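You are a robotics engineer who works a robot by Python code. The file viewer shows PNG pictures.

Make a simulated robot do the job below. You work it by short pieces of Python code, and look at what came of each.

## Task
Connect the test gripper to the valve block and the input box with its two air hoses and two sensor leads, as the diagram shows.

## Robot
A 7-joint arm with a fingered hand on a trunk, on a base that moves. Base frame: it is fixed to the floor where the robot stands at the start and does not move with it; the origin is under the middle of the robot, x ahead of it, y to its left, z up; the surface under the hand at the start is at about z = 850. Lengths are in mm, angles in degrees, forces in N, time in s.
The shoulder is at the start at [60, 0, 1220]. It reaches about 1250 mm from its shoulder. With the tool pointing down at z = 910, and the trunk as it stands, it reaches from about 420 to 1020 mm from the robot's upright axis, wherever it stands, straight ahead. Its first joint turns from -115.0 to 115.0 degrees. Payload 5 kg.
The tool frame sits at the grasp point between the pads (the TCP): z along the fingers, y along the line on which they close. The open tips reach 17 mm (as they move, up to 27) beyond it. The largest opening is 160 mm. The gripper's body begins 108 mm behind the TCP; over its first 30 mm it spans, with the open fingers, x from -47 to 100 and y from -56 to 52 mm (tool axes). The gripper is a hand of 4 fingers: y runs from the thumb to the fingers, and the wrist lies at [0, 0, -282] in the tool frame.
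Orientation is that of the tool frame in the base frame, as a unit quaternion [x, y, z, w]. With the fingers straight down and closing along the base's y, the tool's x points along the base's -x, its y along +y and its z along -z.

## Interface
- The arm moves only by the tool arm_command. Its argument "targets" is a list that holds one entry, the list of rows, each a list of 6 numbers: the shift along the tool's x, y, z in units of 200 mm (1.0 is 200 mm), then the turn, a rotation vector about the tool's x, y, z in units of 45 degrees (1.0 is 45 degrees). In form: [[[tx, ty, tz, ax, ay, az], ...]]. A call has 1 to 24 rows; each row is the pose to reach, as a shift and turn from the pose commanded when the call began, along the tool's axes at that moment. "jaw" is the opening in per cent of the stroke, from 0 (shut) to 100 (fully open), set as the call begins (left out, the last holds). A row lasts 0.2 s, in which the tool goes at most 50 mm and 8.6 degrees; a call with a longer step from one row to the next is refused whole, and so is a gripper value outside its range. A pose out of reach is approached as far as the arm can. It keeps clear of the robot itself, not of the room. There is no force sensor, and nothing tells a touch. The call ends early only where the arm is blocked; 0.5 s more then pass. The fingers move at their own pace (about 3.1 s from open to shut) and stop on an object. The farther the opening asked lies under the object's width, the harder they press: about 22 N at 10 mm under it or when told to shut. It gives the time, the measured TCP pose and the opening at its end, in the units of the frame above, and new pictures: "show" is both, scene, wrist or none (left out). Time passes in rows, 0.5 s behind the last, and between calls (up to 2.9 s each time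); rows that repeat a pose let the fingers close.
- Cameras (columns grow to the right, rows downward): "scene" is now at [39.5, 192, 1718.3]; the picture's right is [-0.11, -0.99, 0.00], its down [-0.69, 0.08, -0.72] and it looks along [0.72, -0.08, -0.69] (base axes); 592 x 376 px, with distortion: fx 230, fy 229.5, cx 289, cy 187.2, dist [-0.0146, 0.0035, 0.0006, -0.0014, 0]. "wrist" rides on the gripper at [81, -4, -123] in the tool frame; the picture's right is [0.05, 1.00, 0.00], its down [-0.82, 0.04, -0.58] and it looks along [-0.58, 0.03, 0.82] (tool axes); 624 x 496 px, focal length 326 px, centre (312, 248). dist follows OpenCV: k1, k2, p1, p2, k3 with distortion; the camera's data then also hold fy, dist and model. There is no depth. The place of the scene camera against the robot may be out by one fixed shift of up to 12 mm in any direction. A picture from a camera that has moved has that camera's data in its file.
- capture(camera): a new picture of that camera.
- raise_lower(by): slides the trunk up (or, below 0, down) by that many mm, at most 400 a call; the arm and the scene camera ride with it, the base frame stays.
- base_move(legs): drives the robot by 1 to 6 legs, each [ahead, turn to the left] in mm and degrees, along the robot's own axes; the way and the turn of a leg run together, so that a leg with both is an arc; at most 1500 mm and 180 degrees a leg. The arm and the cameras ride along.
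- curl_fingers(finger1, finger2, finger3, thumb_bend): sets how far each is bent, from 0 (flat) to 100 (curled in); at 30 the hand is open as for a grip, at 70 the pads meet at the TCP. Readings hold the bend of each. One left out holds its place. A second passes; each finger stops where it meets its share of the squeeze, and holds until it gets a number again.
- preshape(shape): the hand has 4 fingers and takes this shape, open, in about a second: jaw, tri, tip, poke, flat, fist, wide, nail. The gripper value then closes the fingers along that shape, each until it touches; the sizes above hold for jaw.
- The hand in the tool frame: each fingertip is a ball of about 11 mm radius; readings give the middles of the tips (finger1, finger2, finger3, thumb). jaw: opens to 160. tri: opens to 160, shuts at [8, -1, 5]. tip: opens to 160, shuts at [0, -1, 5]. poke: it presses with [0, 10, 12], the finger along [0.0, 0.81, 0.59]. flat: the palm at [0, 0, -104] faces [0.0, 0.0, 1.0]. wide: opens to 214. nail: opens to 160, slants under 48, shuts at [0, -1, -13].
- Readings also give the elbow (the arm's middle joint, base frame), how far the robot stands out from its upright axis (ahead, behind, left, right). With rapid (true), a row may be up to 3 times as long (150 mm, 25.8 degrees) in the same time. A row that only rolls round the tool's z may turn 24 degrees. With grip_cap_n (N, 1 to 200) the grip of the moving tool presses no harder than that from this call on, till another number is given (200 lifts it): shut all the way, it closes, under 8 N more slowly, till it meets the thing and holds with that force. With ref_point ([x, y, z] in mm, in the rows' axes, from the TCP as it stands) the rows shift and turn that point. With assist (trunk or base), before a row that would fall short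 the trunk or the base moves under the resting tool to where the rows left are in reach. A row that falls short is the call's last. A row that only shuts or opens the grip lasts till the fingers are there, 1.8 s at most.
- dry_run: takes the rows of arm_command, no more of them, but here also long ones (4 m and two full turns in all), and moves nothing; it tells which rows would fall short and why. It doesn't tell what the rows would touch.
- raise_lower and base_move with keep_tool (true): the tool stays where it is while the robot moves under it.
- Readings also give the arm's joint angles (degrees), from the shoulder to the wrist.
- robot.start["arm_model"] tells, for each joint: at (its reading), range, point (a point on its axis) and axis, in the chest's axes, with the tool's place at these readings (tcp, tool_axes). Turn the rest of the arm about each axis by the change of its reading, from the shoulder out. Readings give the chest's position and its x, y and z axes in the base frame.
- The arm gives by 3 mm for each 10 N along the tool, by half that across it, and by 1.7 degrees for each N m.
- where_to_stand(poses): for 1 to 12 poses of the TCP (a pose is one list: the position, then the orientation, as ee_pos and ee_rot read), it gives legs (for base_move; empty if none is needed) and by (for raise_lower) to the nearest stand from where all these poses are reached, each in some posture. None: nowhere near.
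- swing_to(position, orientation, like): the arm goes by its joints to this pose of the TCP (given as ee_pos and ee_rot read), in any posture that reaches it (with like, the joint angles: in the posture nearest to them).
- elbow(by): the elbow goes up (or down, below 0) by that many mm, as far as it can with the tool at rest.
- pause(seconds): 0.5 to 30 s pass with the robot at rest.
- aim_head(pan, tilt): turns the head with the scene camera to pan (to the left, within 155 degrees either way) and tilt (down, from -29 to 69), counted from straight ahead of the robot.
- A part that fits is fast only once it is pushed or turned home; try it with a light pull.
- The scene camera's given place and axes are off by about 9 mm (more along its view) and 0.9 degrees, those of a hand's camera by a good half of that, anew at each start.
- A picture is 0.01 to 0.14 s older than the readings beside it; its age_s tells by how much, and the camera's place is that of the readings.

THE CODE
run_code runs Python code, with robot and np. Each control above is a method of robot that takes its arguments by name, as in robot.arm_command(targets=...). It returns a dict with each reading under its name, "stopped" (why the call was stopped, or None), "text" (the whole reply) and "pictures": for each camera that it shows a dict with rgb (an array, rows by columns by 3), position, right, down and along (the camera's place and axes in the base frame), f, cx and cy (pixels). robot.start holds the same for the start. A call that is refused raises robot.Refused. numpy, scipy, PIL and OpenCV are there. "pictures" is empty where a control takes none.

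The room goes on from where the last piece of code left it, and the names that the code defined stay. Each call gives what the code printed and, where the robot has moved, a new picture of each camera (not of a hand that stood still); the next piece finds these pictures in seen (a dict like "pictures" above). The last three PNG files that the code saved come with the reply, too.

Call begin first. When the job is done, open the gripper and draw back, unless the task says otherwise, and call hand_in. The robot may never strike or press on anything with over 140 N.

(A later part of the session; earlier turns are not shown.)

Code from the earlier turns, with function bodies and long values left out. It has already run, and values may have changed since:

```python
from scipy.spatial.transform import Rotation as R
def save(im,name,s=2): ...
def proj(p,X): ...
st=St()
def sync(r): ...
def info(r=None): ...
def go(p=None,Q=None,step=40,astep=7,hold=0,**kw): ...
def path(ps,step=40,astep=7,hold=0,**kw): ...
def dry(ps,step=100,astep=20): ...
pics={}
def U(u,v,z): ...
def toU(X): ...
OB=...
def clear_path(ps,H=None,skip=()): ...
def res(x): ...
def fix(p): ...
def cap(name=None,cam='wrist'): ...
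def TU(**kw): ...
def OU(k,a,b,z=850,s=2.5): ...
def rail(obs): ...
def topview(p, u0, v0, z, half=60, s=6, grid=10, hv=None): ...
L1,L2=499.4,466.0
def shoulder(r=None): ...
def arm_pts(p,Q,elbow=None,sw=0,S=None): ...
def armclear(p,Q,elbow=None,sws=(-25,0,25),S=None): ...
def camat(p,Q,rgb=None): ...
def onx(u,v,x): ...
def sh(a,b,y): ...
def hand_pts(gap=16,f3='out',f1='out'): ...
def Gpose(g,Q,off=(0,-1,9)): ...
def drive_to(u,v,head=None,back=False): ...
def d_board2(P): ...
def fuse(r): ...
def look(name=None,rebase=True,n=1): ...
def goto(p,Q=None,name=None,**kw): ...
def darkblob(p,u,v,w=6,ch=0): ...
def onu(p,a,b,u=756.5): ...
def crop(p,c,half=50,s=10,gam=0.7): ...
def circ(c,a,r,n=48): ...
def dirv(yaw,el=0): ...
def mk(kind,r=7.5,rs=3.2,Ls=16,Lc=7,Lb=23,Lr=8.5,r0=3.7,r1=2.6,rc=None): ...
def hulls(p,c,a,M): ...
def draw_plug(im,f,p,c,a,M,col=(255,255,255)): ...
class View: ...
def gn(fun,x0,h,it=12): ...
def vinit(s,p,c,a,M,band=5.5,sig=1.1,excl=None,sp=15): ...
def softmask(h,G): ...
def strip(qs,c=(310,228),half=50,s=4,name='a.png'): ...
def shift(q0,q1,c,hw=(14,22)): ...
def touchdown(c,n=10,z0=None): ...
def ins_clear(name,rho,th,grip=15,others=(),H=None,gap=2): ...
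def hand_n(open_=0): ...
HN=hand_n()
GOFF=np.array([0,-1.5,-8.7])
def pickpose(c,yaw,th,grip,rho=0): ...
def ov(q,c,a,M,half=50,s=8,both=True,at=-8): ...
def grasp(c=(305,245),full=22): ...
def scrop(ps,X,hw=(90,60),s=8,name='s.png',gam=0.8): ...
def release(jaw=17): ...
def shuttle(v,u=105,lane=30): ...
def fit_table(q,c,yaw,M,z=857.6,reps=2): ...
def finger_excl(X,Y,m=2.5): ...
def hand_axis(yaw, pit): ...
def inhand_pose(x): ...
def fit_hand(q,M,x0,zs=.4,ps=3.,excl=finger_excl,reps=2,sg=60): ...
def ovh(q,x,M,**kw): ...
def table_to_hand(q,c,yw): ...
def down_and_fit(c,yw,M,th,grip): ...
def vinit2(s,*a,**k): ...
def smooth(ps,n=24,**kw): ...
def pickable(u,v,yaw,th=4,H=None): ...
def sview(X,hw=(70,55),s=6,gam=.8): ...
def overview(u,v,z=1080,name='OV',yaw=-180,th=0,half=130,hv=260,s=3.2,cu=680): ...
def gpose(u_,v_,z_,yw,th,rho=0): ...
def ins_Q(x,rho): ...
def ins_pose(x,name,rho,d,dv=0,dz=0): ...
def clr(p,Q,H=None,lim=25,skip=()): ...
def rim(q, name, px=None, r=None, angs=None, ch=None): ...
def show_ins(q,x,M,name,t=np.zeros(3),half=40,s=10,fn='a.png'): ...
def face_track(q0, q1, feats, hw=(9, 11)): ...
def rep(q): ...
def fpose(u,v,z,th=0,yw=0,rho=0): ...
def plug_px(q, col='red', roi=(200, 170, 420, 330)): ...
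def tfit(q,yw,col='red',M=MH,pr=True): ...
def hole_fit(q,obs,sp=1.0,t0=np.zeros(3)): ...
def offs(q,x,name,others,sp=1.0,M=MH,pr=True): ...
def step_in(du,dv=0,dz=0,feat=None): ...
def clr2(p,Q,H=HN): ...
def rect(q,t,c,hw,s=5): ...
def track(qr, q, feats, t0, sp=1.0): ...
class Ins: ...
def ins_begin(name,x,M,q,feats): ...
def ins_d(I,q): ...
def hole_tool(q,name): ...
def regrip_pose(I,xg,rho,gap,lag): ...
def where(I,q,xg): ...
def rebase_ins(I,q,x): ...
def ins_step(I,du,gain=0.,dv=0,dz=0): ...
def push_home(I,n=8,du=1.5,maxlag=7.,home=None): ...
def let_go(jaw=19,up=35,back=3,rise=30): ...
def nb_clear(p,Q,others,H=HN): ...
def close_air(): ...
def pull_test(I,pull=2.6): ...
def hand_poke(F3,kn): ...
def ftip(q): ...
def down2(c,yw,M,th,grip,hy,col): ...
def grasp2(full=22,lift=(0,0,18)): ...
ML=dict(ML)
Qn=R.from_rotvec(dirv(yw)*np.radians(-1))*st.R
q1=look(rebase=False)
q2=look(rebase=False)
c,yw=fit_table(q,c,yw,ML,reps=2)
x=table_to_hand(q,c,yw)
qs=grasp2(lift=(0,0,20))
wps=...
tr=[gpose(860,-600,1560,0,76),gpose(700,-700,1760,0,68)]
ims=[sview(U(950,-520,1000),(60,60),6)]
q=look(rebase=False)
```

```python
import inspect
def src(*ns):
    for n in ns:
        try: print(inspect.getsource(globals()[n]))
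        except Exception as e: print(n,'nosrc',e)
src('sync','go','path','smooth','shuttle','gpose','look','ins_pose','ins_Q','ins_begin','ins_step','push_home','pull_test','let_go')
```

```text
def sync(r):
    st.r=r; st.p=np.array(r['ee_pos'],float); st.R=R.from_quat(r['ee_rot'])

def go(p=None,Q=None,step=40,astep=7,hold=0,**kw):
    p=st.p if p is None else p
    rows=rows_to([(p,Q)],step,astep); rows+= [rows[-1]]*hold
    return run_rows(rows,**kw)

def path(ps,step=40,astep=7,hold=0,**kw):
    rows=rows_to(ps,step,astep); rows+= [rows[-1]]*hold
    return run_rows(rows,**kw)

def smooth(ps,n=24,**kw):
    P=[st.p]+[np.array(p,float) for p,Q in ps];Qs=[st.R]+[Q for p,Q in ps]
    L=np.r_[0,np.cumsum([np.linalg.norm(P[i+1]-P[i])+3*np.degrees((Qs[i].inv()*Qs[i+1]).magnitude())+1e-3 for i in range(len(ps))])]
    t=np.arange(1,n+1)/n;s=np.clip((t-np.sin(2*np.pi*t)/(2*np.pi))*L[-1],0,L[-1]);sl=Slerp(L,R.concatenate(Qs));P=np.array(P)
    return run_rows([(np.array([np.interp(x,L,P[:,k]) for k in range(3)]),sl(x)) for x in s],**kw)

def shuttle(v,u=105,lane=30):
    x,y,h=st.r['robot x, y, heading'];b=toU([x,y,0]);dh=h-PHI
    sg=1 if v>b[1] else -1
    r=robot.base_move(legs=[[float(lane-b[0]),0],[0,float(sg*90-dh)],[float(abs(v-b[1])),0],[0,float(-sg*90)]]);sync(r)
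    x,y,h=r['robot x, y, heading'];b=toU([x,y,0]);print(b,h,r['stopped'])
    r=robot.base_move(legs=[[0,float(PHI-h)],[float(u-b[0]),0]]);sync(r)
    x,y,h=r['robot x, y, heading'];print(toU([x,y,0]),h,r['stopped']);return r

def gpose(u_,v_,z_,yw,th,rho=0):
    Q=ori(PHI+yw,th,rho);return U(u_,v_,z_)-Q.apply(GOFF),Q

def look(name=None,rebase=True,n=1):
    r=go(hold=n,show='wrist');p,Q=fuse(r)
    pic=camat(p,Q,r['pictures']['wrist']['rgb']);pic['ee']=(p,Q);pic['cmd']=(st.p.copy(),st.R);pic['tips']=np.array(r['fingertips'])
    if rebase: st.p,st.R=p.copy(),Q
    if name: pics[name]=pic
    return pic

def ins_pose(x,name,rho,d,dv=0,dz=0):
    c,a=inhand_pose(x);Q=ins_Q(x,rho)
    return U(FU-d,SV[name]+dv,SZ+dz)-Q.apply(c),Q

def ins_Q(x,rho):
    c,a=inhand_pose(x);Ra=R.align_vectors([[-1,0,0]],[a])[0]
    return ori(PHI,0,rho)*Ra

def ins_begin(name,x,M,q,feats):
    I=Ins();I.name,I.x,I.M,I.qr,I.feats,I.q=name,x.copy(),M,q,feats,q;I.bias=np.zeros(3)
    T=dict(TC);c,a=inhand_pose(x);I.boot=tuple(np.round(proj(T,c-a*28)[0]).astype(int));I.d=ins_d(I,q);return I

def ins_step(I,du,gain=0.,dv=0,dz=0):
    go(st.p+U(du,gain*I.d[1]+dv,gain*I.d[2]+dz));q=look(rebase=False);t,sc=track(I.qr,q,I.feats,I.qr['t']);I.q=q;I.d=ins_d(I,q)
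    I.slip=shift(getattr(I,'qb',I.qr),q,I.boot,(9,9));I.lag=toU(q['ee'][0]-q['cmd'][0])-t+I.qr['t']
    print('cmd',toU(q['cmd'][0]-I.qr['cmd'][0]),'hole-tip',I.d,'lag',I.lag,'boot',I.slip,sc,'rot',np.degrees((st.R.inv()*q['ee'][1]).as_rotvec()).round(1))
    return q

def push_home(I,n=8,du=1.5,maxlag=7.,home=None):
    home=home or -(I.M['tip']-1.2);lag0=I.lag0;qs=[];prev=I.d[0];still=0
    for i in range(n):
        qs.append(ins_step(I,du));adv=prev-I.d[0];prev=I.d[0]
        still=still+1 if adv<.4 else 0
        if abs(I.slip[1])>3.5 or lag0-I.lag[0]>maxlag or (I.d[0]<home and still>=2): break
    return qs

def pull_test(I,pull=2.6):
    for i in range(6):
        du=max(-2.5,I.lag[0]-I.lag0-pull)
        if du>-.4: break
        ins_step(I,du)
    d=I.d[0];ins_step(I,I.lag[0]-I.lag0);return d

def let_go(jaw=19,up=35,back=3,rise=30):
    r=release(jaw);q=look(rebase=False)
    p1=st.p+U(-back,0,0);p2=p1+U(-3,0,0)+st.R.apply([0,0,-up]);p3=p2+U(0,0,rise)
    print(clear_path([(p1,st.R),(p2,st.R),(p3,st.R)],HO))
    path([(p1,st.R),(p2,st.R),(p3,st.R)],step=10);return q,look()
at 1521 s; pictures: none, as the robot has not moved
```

```python
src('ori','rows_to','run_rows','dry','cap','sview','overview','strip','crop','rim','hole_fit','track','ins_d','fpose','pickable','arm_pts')
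print(GOFF)
r=robot.capture(camera='scene');sc=r['pictures']['scene'];q=look(rebase=False)
save(sc['rgb'],'a.png',2);save(q['rgb'],'b.png',1.5)
print(toU(st.p),r['robot x, y, heading'] if 'robot x, y, heading' in r else r.keys())
```

```text
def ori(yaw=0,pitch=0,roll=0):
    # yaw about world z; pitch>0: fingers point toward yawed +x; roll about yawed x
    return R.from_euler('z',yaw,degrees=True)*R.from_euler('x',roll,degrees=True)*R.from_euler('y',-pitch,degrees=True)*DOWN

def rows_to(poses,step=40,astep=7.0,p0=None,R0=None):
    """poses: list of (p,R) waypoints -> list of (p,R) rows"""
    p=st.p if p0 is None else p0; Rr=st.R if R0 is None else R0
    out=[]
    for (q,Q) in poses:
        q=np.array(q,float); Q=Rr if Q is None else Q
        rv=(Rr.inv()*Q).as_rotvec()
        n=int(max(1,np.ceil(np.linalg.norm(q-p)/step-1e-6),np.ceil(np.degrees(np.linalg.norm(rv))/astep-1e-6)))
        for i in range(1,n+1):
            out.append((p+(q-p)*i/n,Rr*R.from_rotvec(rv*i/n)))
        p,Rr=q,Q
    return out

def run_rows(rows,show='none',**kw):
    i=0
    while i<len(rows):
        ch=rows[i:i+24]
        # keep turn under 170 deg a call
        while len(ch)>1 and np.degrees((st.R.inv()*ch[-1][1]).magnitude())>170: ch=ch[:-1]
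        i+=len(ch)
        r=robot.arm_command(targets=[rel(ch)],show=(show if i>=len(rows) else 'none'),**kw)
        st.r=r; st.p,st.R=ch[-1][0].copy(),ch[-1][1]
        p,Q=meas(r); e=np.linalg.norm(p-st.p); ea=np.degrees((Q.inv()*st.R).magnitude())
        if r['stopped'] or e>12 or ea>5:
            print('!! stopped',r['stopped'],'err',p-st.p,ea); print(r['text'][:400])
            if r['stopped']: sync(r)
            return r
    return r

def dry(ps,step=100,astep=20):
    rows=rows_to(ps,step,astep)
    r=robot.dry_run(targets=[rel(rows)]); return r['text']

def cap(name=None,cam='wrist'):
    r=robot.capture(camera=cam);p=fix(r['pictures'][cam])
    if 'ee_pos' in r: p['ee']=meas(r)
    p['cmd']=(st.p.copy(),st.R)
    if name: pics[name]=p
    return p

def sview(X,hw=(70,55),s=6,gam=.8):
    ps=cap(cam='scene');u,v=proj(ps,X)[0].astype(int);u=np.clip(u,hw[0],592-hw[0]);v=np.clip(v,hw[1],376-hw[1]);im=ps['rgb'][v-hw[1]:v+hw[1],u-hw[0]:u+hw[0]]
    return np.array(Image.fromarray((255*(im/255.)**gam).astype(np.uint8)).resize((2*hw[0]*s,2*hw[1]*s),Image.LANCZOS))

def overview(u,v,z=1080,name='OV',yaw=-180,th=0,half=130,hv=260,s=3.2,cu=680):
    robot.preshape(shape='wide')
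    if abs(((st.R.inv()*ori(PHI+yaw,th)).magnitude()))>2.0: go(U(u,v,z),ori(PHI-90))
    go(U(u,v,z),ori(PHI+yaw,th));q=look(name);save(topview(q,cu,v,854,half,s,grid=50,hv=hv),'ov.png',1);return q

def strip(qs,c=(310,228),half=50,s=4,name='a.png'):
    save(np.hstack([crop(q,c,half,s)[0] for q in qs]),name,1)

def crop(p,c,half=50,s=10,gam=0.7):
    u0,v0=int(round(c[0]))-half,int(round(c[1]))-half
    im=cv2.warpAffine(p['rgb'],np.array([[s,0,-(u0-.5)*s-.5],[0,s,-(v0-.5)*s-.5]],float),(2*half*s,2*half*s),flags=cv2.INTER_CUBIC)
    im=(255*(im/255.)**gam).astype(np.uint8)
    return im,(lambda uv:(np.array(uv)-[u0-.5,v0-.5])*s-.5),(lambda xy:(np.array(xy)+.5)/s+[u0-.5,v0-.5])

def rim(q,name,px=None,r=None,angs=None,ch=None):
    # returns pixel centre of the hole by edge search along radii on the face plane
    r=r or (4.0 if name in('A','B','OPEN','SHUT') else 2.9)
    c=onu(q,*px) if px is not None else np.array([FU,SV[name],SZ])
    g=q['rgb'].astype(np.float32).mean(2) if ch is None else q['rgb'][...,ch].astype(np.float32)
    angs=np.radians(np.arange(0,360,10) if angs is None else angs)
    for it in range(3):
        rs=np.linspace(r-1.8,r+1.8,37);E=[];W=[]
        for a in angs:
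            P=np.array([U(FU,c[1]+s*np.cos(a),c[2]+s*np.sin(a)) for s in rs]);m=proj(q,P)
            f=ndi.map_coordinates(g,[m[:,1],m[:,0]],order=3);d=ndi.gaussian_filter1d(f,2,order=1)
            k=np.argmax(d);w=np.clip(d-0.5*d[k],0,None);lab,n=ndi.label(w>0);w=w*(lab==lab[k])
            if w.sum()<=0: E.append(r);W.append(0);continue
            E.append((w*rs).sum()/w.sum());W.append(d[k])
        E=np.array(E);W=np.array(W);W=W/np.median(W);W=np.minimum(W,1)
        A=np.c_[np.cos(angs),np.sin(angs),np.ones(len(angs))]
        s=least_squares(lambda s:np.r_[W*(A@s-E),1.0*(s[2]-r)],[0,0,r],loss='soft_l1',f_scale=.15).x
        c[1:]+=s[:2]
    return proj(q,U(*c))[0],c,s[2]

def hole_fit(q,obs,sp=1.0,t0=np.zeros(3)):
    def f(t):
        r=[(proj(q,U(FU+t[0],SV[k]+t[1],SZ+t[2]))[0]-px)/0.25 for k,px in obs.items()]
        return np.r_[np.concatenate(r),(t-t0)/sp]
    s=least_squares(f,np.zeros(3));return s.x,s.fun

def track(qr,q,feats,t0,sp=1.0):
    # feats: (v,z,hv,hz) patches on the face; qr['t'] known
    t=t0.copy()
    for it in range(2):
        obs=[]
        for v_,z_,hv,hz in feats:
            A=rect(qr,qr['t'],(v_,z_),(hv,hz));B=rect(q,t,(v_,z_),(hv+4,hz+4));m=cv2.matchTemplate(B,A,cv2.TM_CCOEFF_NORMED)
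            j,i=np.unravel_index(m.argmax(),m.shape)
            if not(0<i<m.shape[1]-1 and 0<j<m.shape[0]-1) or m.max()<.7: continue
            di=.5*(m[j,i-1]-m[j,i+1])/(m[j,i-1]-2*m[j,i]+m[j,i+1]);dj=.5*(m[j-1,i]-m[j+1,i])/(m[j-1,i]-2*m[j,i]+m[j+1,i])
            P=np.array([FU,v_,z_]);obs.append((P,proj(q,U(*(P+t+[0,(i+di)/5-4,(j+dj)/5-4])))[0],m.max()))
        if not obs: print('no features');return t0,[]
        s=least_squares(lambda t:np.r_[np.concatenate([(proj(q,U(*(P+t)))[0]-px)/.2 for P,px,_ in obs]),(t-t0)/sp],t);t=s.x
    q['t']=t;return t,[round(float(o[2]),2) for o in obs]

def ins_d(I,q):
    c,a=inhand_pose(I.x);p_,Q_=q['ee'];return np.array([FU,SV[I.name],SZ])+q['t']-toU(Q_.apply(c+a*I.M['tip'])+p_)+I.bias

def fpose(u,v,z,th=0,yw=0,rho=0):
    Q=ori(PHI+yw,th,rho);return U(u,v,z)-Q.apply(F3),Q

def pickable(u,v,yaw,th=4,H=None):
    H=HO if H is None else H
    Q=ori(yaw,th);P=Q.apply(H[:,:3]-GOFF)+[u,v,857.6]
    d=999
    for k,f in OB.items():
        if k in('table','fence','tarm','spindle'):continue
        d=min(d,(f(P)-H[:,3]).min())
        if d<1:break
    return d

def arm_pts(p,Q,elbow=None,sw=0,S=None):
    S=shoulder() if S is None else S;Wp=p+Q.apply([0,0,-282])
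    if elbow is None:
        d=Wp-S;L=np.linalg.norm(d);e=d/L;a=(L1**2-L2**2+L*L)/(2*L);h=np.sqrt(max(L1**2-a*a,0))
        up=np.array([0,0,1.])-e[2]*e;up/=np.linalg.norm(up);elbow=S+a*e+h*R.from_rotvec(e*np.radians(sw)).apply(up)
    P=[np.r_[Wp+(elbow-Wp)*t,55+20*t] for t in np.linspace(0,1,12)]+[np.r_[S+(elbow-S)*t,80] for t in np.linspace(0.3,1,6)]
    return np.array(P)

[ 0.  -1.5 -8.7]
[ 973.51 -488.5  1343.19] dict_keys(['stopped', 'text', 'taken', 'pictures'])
at 1521 s; pictures: scene, wrist, a.png, b.png
```

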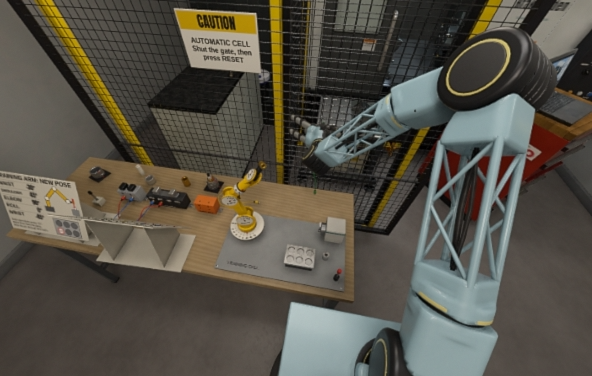

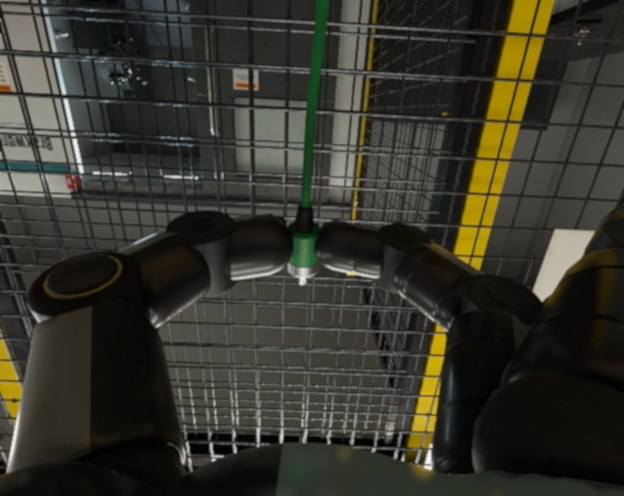

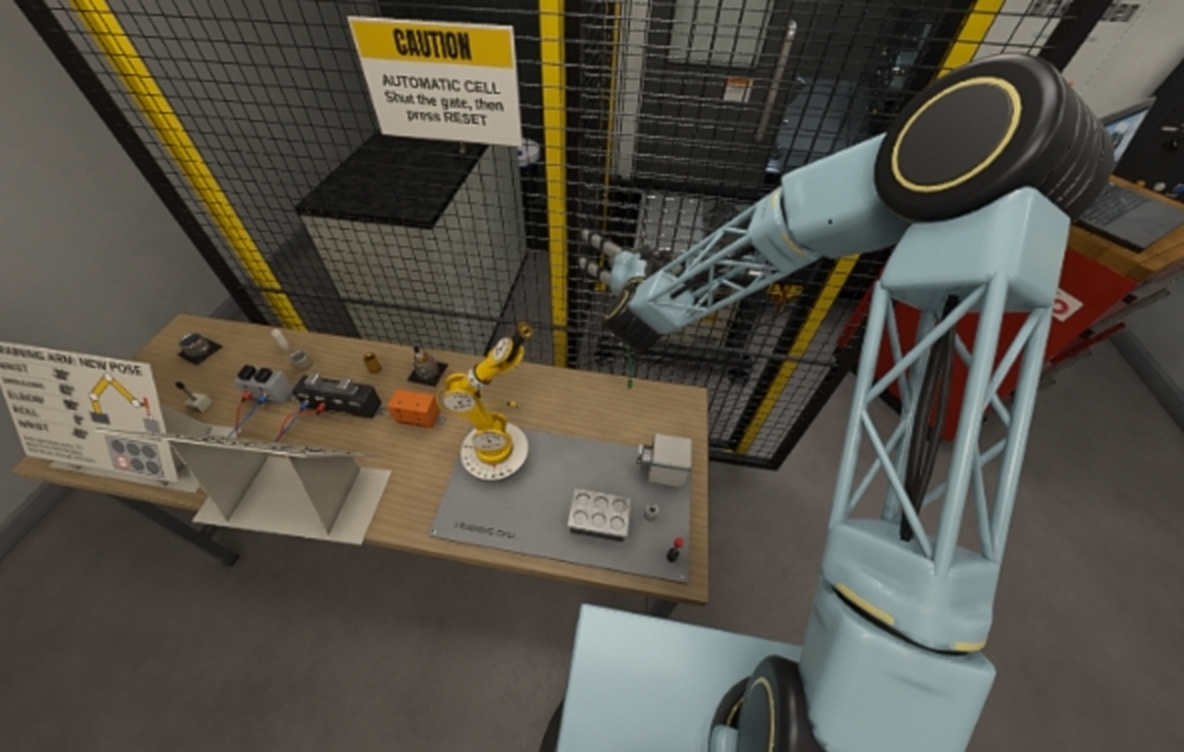

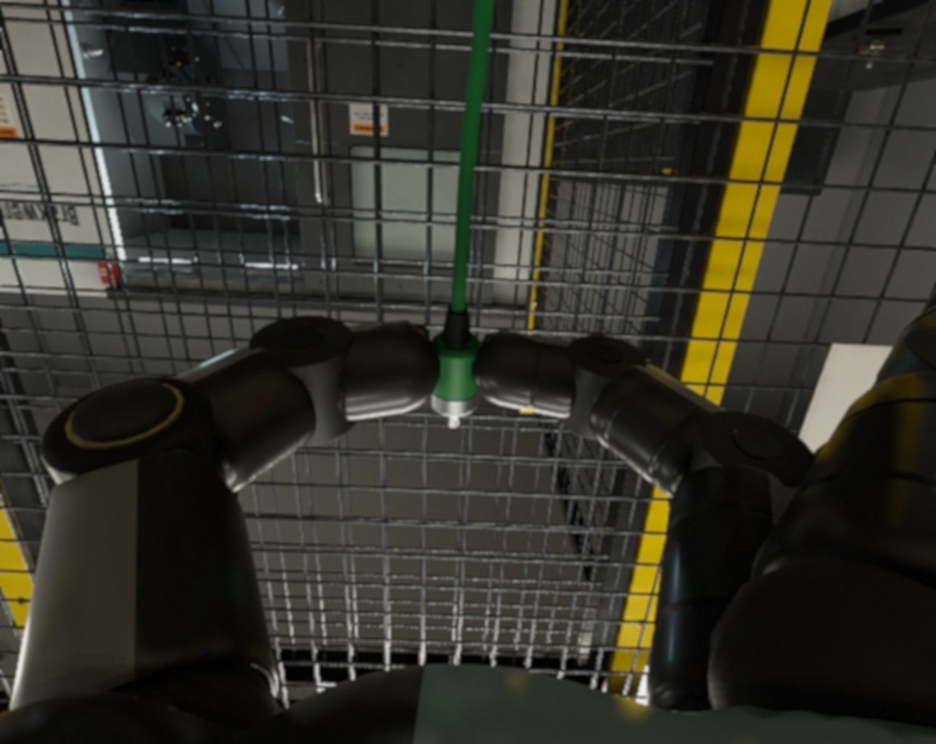

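```python
tr=[gpose(860,-600,1560,0,76),gpose(700,-700,1760,0,68)]
c_=clear_path(tr);print(c_);print(dry(tr)[:300])
if c_[0]>15:
    smooth(tr);robot.pause(seconds=3)
    q=look(rebase=False);print(shift(pics['gHeld'],q,(305,232),(9,9)),toU(q['ee'][0]),st.r['elbow'] if 'elbow' in st.r else st.r.keys())
```

```text
(144.9, 'tarm')
would fall short: row 5, 6 (row 5: joint 2 at its end (1 is at the shoulder); short by 10.0 mm and 0.0 degrees; another posture of the arm reaches the last pose; with assist the robot looks for a place from which the rows are in reach)
fingertips at the last pose, as now bent (base frame): [[755.0, 
!! stopped None err [ 52.95  42.07 -71.44] 2.9413934298168267
time: 1526.4
ee_pos: [853.4, -548.3, 1685.3]
ee_rot: [-0.056, 0.813, 0.042, 0.579]
width: 135.2
shape: fingers
bend: [0.0, 74.0, 0.0, 58.0]
fingertips: [[29.5, 128.3, -18.5], [0.1, 11.5, -12.6], [-29.6, 126.6, -16.4], [-0.5, -18.6, -13.5]]
joint angles: [4.8, -17.8, 9.7, 129.9, 44.2, -4.3, -129.8]
elbow: [157.5, -674.1, 1914.3]
out of reach, approached as far as the arm can: row 17 (row 17: joint 
!! stopped None err [ 53.15  41.97 -71.64] 2.9413934298168267
time: 1529.9
ee_pos: [853.6, -548.4, 1685.1]
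ee_rot: [-0.056, 0.813, 0.042, 0.579]
width: 135.2
shape: fingers
bend: [0.0, 74.0, 0.0, 58.0]
fingertips: [[29.5, 128.3, -18.5], [0.1, 11.5, -12.6], [-29.6, 126.6, -16.4], [-0.5, -18.6, -13.5]]
joint angles: [4.9, -17.8, 9.8, 129.9, 44.1, -4.3, -129.7]
elbow: [157.0, -669.9, 1910.4]
joints allow a turn about the tool's z of: [330.0, -50.0]
trunk travel
[-1.04  6.49] [ 766.53 -663.79 1685.3 ] [157.0, -669.9, 1910.4]
at 1530 s; pictures: scene, wrist
```

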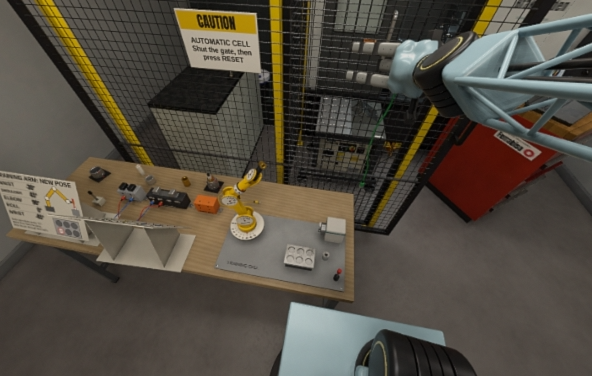

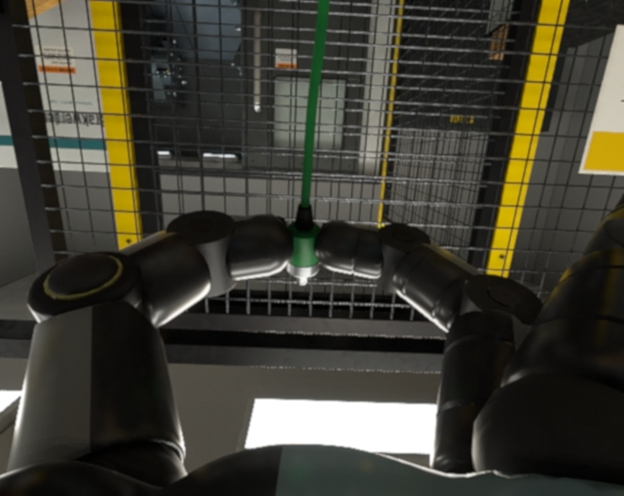

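```python
sync(st.r);print(st.r['text'][400:1400])
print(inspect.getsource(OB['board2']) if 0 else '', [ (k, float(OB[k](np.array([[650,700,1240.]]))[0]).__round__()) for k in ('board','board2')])
save(sview(U(770,-660,1450),(80,90),4),'a.png',1)
```

```text
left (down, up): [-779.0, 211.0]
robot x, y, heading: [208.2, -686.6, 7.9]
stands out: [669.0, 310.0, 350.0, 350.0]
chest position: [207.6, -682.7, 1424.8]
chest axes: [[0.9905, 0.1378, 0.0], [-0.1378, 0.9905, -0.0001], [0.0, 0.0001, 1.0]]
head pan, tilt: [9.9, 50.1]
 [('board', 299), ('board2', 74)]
at 1530 s; pictures: a.png
```

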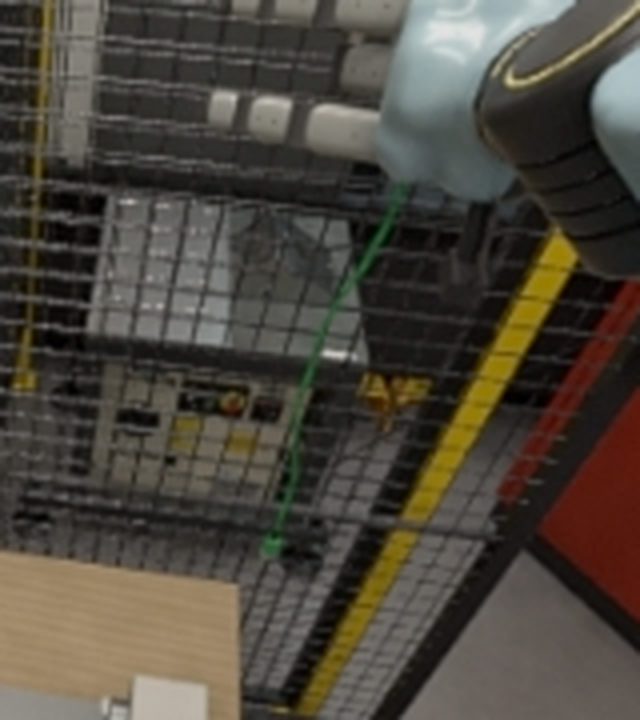

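```python
sync(robot.raise_lower(by=100));robot.aim_head(pan=-15,tilt=48)
r=shuttle(260);robot.pause(seconds=3);sync(robot.pause(seconds=1))
q=look();print(shift(pics['gHeld'],q,(305,232),(9,9)),toU(st.p))
```

```text
[ 67.01 255.35   0.  ] 5.5 None
[103.49 254.74   0.  ] 7.8 None
[-0.85 -3.66] [ 758.2   300.93 1784.25]
at 1563 s; pictures: scene, wrist
```

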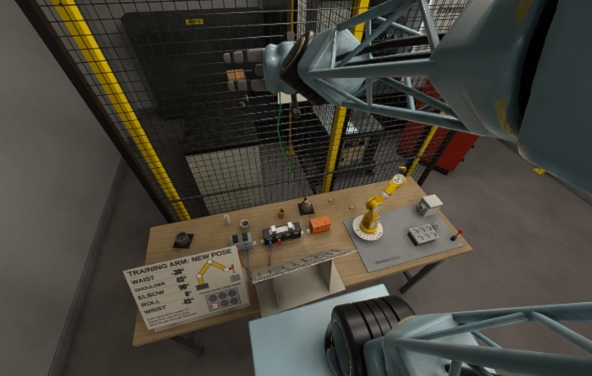

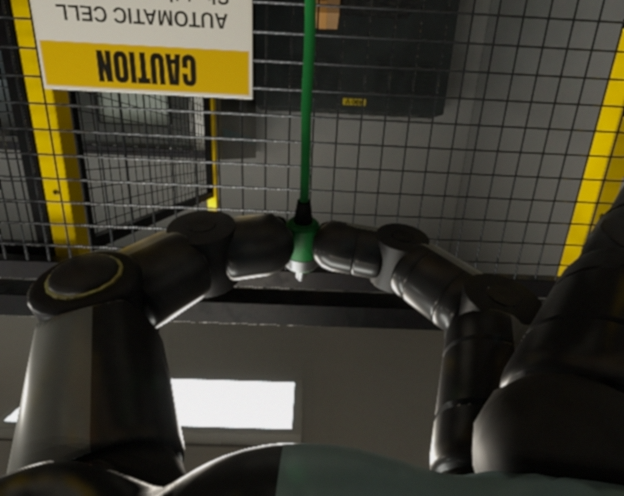

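```python
xh=np.array([16.3,-2.7,-8.1,0,2.6])
x1=fit_hand(q,ML,xh,zs=1,ps=10,reps=3);print(x1,st.r['fingertips'],st.r['bend'])
save(np.vstack([ovh(pics['gHeld'],xh,ML,half=45,s=6),ovh(q,x1,ML,half=45,s=6)]),'a.png',1)
```

```text
[14.8  -3.38 -6.06 -0.64  1.47] [[30.0, 126.9, -16.9], [0.1, 11.5, -12.6], [-29.6, 126.6, -16.4], [-0.5, -18.6, -13.5]] [0.0, 74.0, 0.0, 58.0]
at 1563 s; pictures: a.png
```

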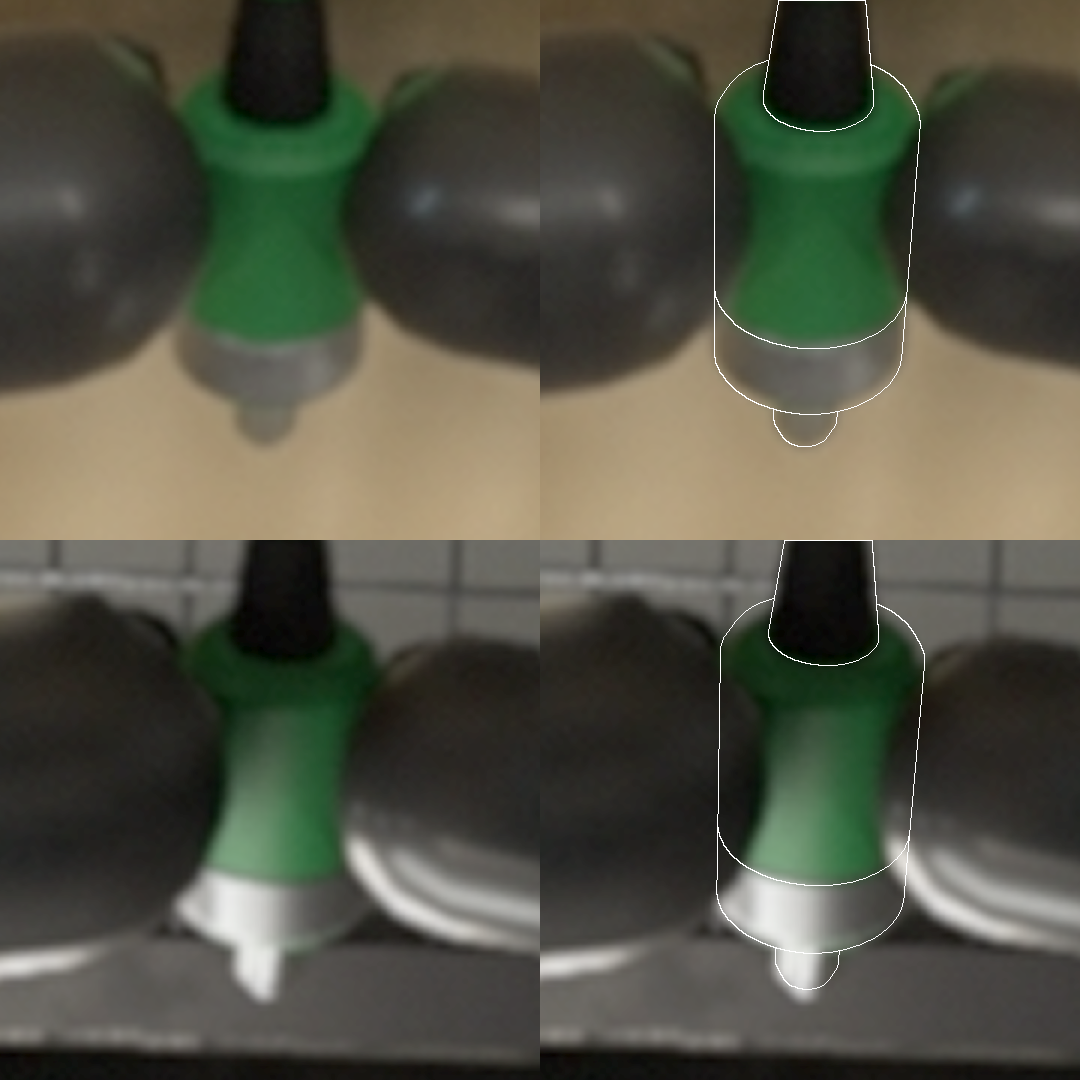

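```python
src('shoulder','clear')
print(L1,L2,shoulder(),toU(shoulder()))
for rho in (18,22,26,30):
    p,Q=ins_pose(xh,'X',rho,0);print(rho,clr2(p,Q),clr(p,Q),armclear(p,Q),[armclear(p,Q,S=shoulder()+[0,0,dz]) for dz in(-150,-300)])
p,Q=ins_pose(xh,'X',22,0)
print(robot.where_to_stand(poses=[list(p)+list(Q.as_quat())])['text'])
for yw in (-40,-50,-60,-75,-90,-110):
    print(yw,[[round(pickable(u,v,yw)) for u in (720,740,760,780,800,830)] for v in (-30,-50,-70)])
```

```text
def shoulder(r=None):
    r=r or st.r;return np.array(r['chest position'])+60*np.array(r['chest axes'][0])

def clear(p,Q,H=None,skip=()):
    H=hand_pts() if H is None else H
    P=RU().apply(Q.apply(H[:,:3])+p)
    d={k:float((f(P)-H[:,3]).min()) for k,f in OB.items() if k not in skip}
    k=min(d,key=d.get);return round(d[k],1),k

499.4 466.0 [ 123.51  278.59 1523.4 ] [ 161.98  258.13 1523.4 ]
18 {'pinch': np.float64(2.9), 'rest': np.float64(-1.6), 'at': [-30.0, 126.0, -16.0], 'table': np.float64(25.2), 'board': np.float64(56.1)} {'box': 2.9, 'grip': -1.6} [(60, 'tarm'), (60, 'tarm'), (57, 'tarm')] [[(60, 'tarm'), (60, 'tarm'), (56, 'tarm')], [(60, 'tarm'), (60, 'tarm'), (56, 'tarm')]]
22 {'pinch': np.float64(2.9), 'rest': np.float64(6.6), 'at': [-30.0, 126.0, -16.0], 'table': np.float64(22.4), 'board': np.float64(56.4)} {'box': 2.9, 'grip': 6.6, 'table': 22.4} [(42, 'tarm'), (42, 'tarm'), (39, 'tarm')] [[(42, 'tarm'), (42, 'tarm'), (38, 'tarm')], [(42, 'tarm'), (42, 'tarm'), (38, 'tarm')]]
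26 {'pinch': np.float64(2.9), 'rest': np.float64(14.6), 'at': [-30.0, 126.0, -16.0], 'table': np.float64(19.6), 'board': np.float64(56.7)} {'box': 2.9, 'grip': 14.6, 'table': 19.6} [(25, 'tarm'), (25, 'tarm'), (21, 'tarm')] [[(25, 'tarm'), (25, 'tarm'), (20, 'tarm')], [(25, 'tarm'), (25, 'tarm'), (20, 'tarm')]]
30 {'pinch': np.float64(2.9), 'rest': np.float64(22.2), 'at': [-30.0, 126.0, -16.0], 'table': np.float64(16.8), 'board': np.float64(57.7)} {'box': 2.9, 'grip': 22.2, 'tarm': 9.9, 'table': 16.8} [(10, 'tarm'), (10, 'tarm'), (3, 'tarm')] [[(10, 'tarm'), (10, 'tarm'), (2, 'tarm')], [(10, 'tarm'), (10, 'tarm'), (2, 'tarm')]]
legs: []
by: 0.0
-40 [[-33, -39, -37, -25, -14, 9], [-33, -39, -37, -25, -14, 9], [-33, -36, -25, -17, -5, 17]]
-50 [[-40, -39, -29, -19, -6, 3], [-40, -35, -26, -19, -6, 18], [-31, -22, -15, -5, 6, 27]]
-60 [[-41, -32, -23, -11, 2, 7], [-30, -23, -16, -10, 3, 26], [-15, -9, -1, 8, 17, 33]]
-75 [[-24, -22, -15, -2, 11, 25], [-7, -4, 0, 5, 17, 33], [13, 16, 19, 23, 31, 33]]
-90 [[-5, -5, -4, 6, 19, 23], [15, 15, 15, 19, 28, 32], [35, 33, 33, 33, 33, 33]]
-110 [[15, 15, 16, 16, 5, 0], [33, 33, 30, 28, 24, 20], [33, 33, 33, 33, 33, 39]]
at 1567 s; pictures: scene, wrist
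```

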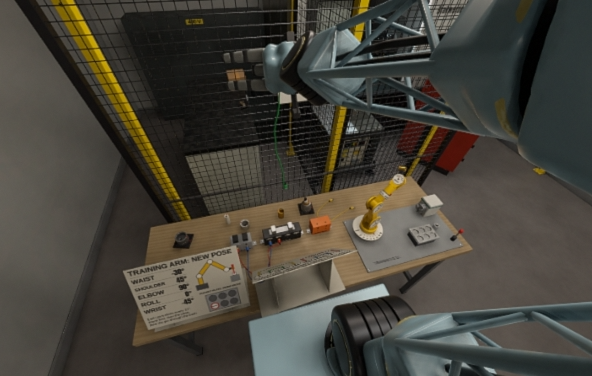

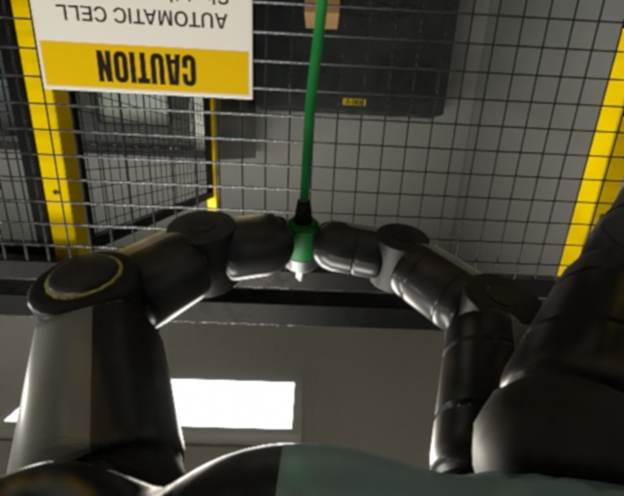

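```python
L=[]
for k,p in pics.items():
    try:
        px=proj(p,U(830,-60,854))[0];d=np.linalg.norm(np.array(p['position'])-U(830,-60,854))
        if 0<px[0]<p['rgb'].shape[1] and 0<px[1]<p['rgb'].shape[0] and np.dot(U(830,-60,854)-p['position'],p['along'])>0: L.append((k,px.round(),round(d)))
    except Exception as e: pass
for l in L: print(l)
```

```text
('W0', array([311., 242.]), 489)
('W1', array([311., 186.]), 664)
('S1', array([342., 204.]), 1330)
('W2', array([109., 147.]), 753)
('W3', array([ 91., 177.]), 708)
('W4', array([77., 67.]), 675)
('W5a', array([298., 265.]), 717)
('W5', array([548., 107.]), 654)
('G3', array([154., 197.]), 388)
('C0', array([182., 166.]), 345)
('C1', array([179., 241.]), 344)
('C2', array([167.,  93.]), 352)
('C3', array([227., 219.]), 377)
('C4', array([162., 167.]), 338)
('C5', array([256., 232.]), 377)
('C6', array([314., 251.]), 400)
('C7', array([404., 226.]), 381)
('C8', array([464.,  82.]), 345)
('C9', array([462., 100.]), 340)
('C10', array([448.,  76.]), 381)
('C11', array([490.,  62.]), 340)
('T1', array([272., 186.]), 525)
('T2', array([323., 113.]), 653)
('X1', array([217., 237.]), 289)
('L1', array([178., 186.]), 348)
('P0', array([178., 288.]), 275)
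('N5', array([590.,  47.]), 583)
('Y6', array([239.,  39.]), 429)
('TA', array([400., 171.]), 832)
('Y0', array([257., 137.]), 400)
('G0', array([330., 433.]), 540)
('gHeld', array([325., 493.]), 513)
at 1567 s; pictures: none, as the robot has not moved
```

```python
save(np.hstack([topview(pics['Y0'],830,-50,853,190,2.6,grid=50,hv=190),topview(pics['C6'],830,-50,853,190,2.6,grid=50,hv=190)]),'a.png',1)
```

```text
at 1567 s; pictures: a.png
```

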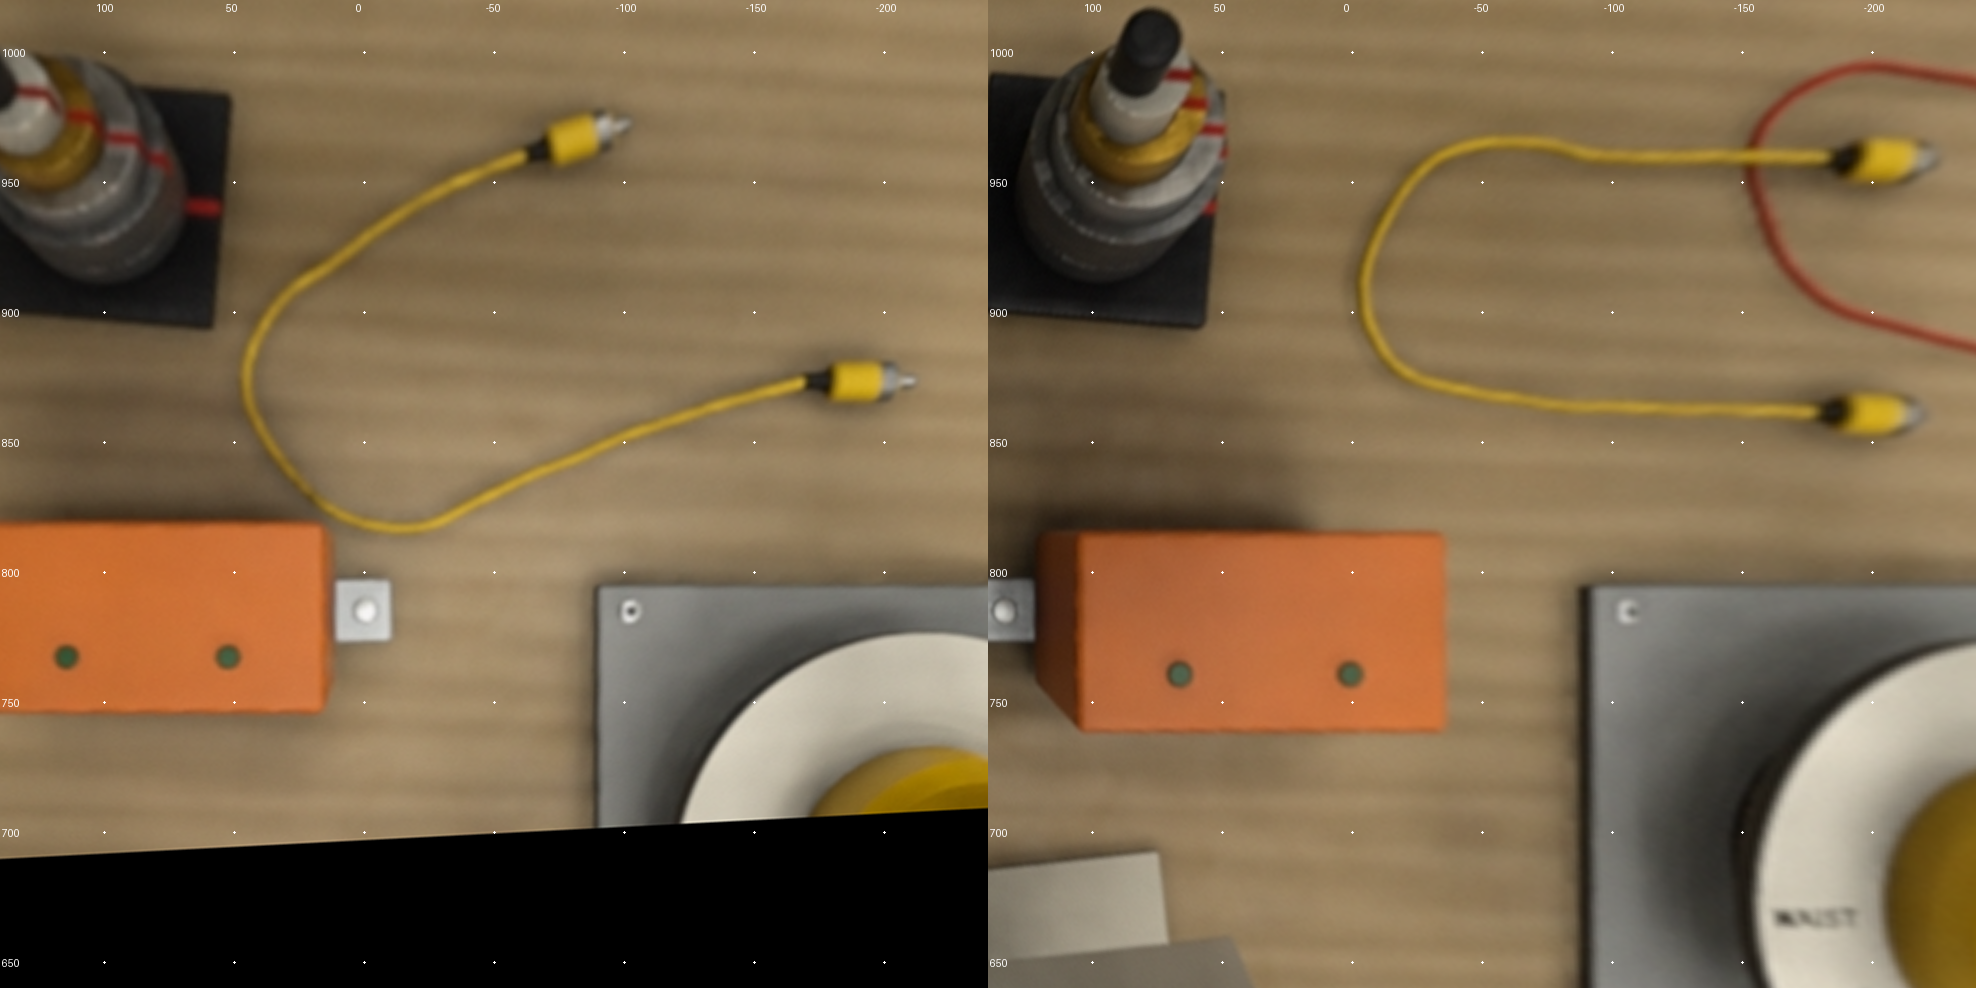

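```python
for yw in (-10,-20,-30,-40,-50,-60,-75):
    print(yw,[[round(pickable(u,v,yw)) for u in (790,805,820,835)] for v in (-70,-90,-110)])
sync(robot.raise_lower(by=-200))
tr=[gpose(820,100,1500,-10,72),gpose(832,-118,1345,-20,72)]
c_=clear_path(tr);print(c_,[armclear(*t) for t in tr]);d_=dry(tr);print(d_[:200])
```

```text
-10 [[-36, -35, -24, -12], [-35, -31, -19, -6], [-18, -18, -15, -1]]
-20 [[-33, -22, -12, 0], [-26, -16, -5, 9], [-18, -10, 4, 18]]
-30 [[-21, -12, -1, 11], [-13, -2, 10, 23], [-2, 10, 22, 34]]
-40 [[-11, -1, 9, 21], [3, 13, 24, 34], [17, 27, 38, 48]]
-50 [[1, 9, 19, 30], [17, 26, 34, 39], [34, 42, 51, 52]]
-60 [[12, 19, 29, 33], [30, 36, 36, 36], [47, 47, 47, 47]]
-75 [[27, 33, 33, 33], [34, 34, 34, 35], [43, 43, 43, 43]]
(79.9, 'tarm') [[(282, 'board'), (305, 'board'), (306, 'board')], [(197, 'tarm'), (197, 'tarm'), (197, 'tarm')]]
every row is in reach
fingertips at the last pose, as now bent (base frame): [[849.0, 133.0, 1319.0], [839.0, 17.0, 1345.0], [867.0, 128.0, 1375.0], [831.0, -13.0, 1346.0]]
at 1574 s; pictures: scene, wrist
```

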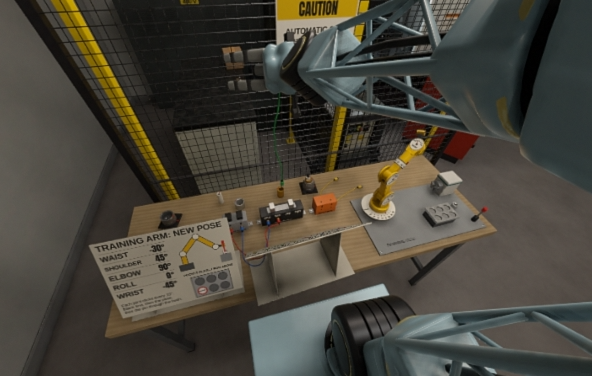

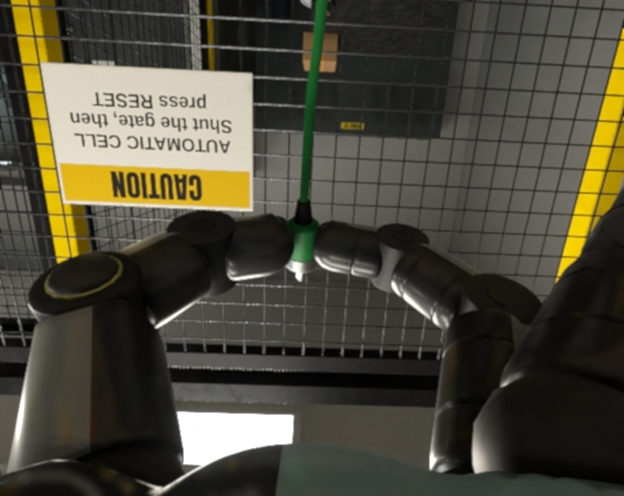

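```python
smooth(tr[:1],n=20);smooth(tr[1:],n=24);robot.aim_head(pan=-28,tilt=45);robot.pause(seconds=4)
save(sview(U(830,-100,1000),(70,75),7),'a.png',1)
ps=cap(cam='scene');print([proj(ps,U(832,-118,z))[0].round() for z in (850,910,1000,1345)],proj(ps,U(830,-100,1000)))
```

```text
[array([313., 199.]), array([314., 192.]), array([315., 180.]), array([322., 120.])] [[312.42 181.53]]
at 1590 s; pictures: scene, wrist, a.png
```

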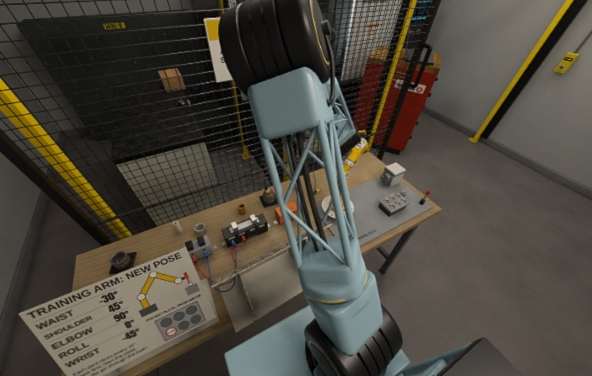

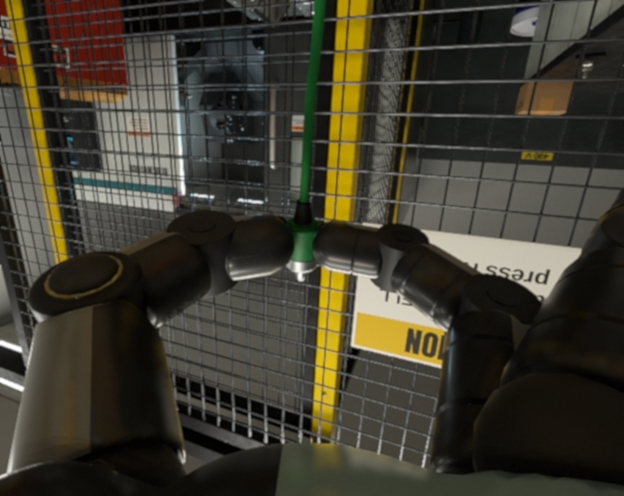

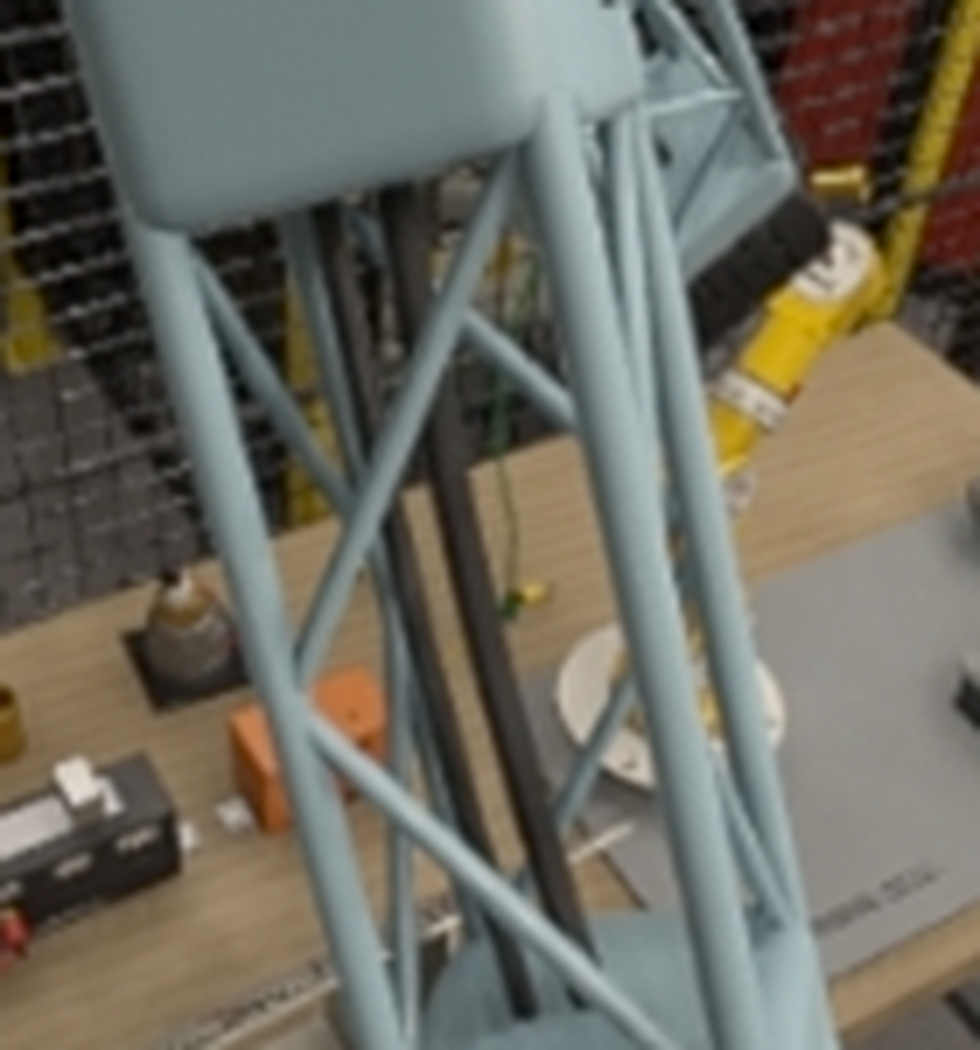

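```python
tr=[gpose(830,-116,1290,-20,72),gpose(803,-84,1268,-20,66),gpose(775,-45,1205,-15,48),gpose(755,0,1130,-10,25)]
c_=clear_path(tr);print(c_,[armclear(*t) for t in tr]);d_=dry(tr);print(d_[:200])
if c_[0]>15 and d_.startswith('every'):
    path(tr[:1],step=8);robot.pause(seconds=.5)
    ims=[sview(U(820,-90,900),(40,45),7)]
    path(tr[1:2],step=8,astep=2);ims.append(sview(U(820,-90,900),(40,45),7))
    path(tr[2:3],step=12,astep=3);ims.append(sview(U(820,-90,900),(40,45),7))
    path(tr[3:],step=12,astep=3);q=look()
    save(np.hstack(ims),'a.png',1);save(topview(q,800,-50,855,150,3,grid=50,hv=150),'b.png',1)
```

```text
(42.3, 'tarm') [[(166, 'tarm'), (166, 'tarm'), (166, 'tarm')], [(157, 'board'), (157, 'board'), (157, 'board')], [(169, 'board'), (169, 'board'), (169, 'board')], [(185, 'tarm'), (185, 'tarm'), (185, 'tarm')]]
every row is in reach
fingertips at the last pose, as now bent (base frame): [[720.0, 239.0, 1124.0], [745.0, 123.0, 1132.0], [774.0, 236.0, 1149.0], [744.0, 92.0, 1134.0]]
at 1599 s; pictures: scene, wrist, a.png, b.png
```

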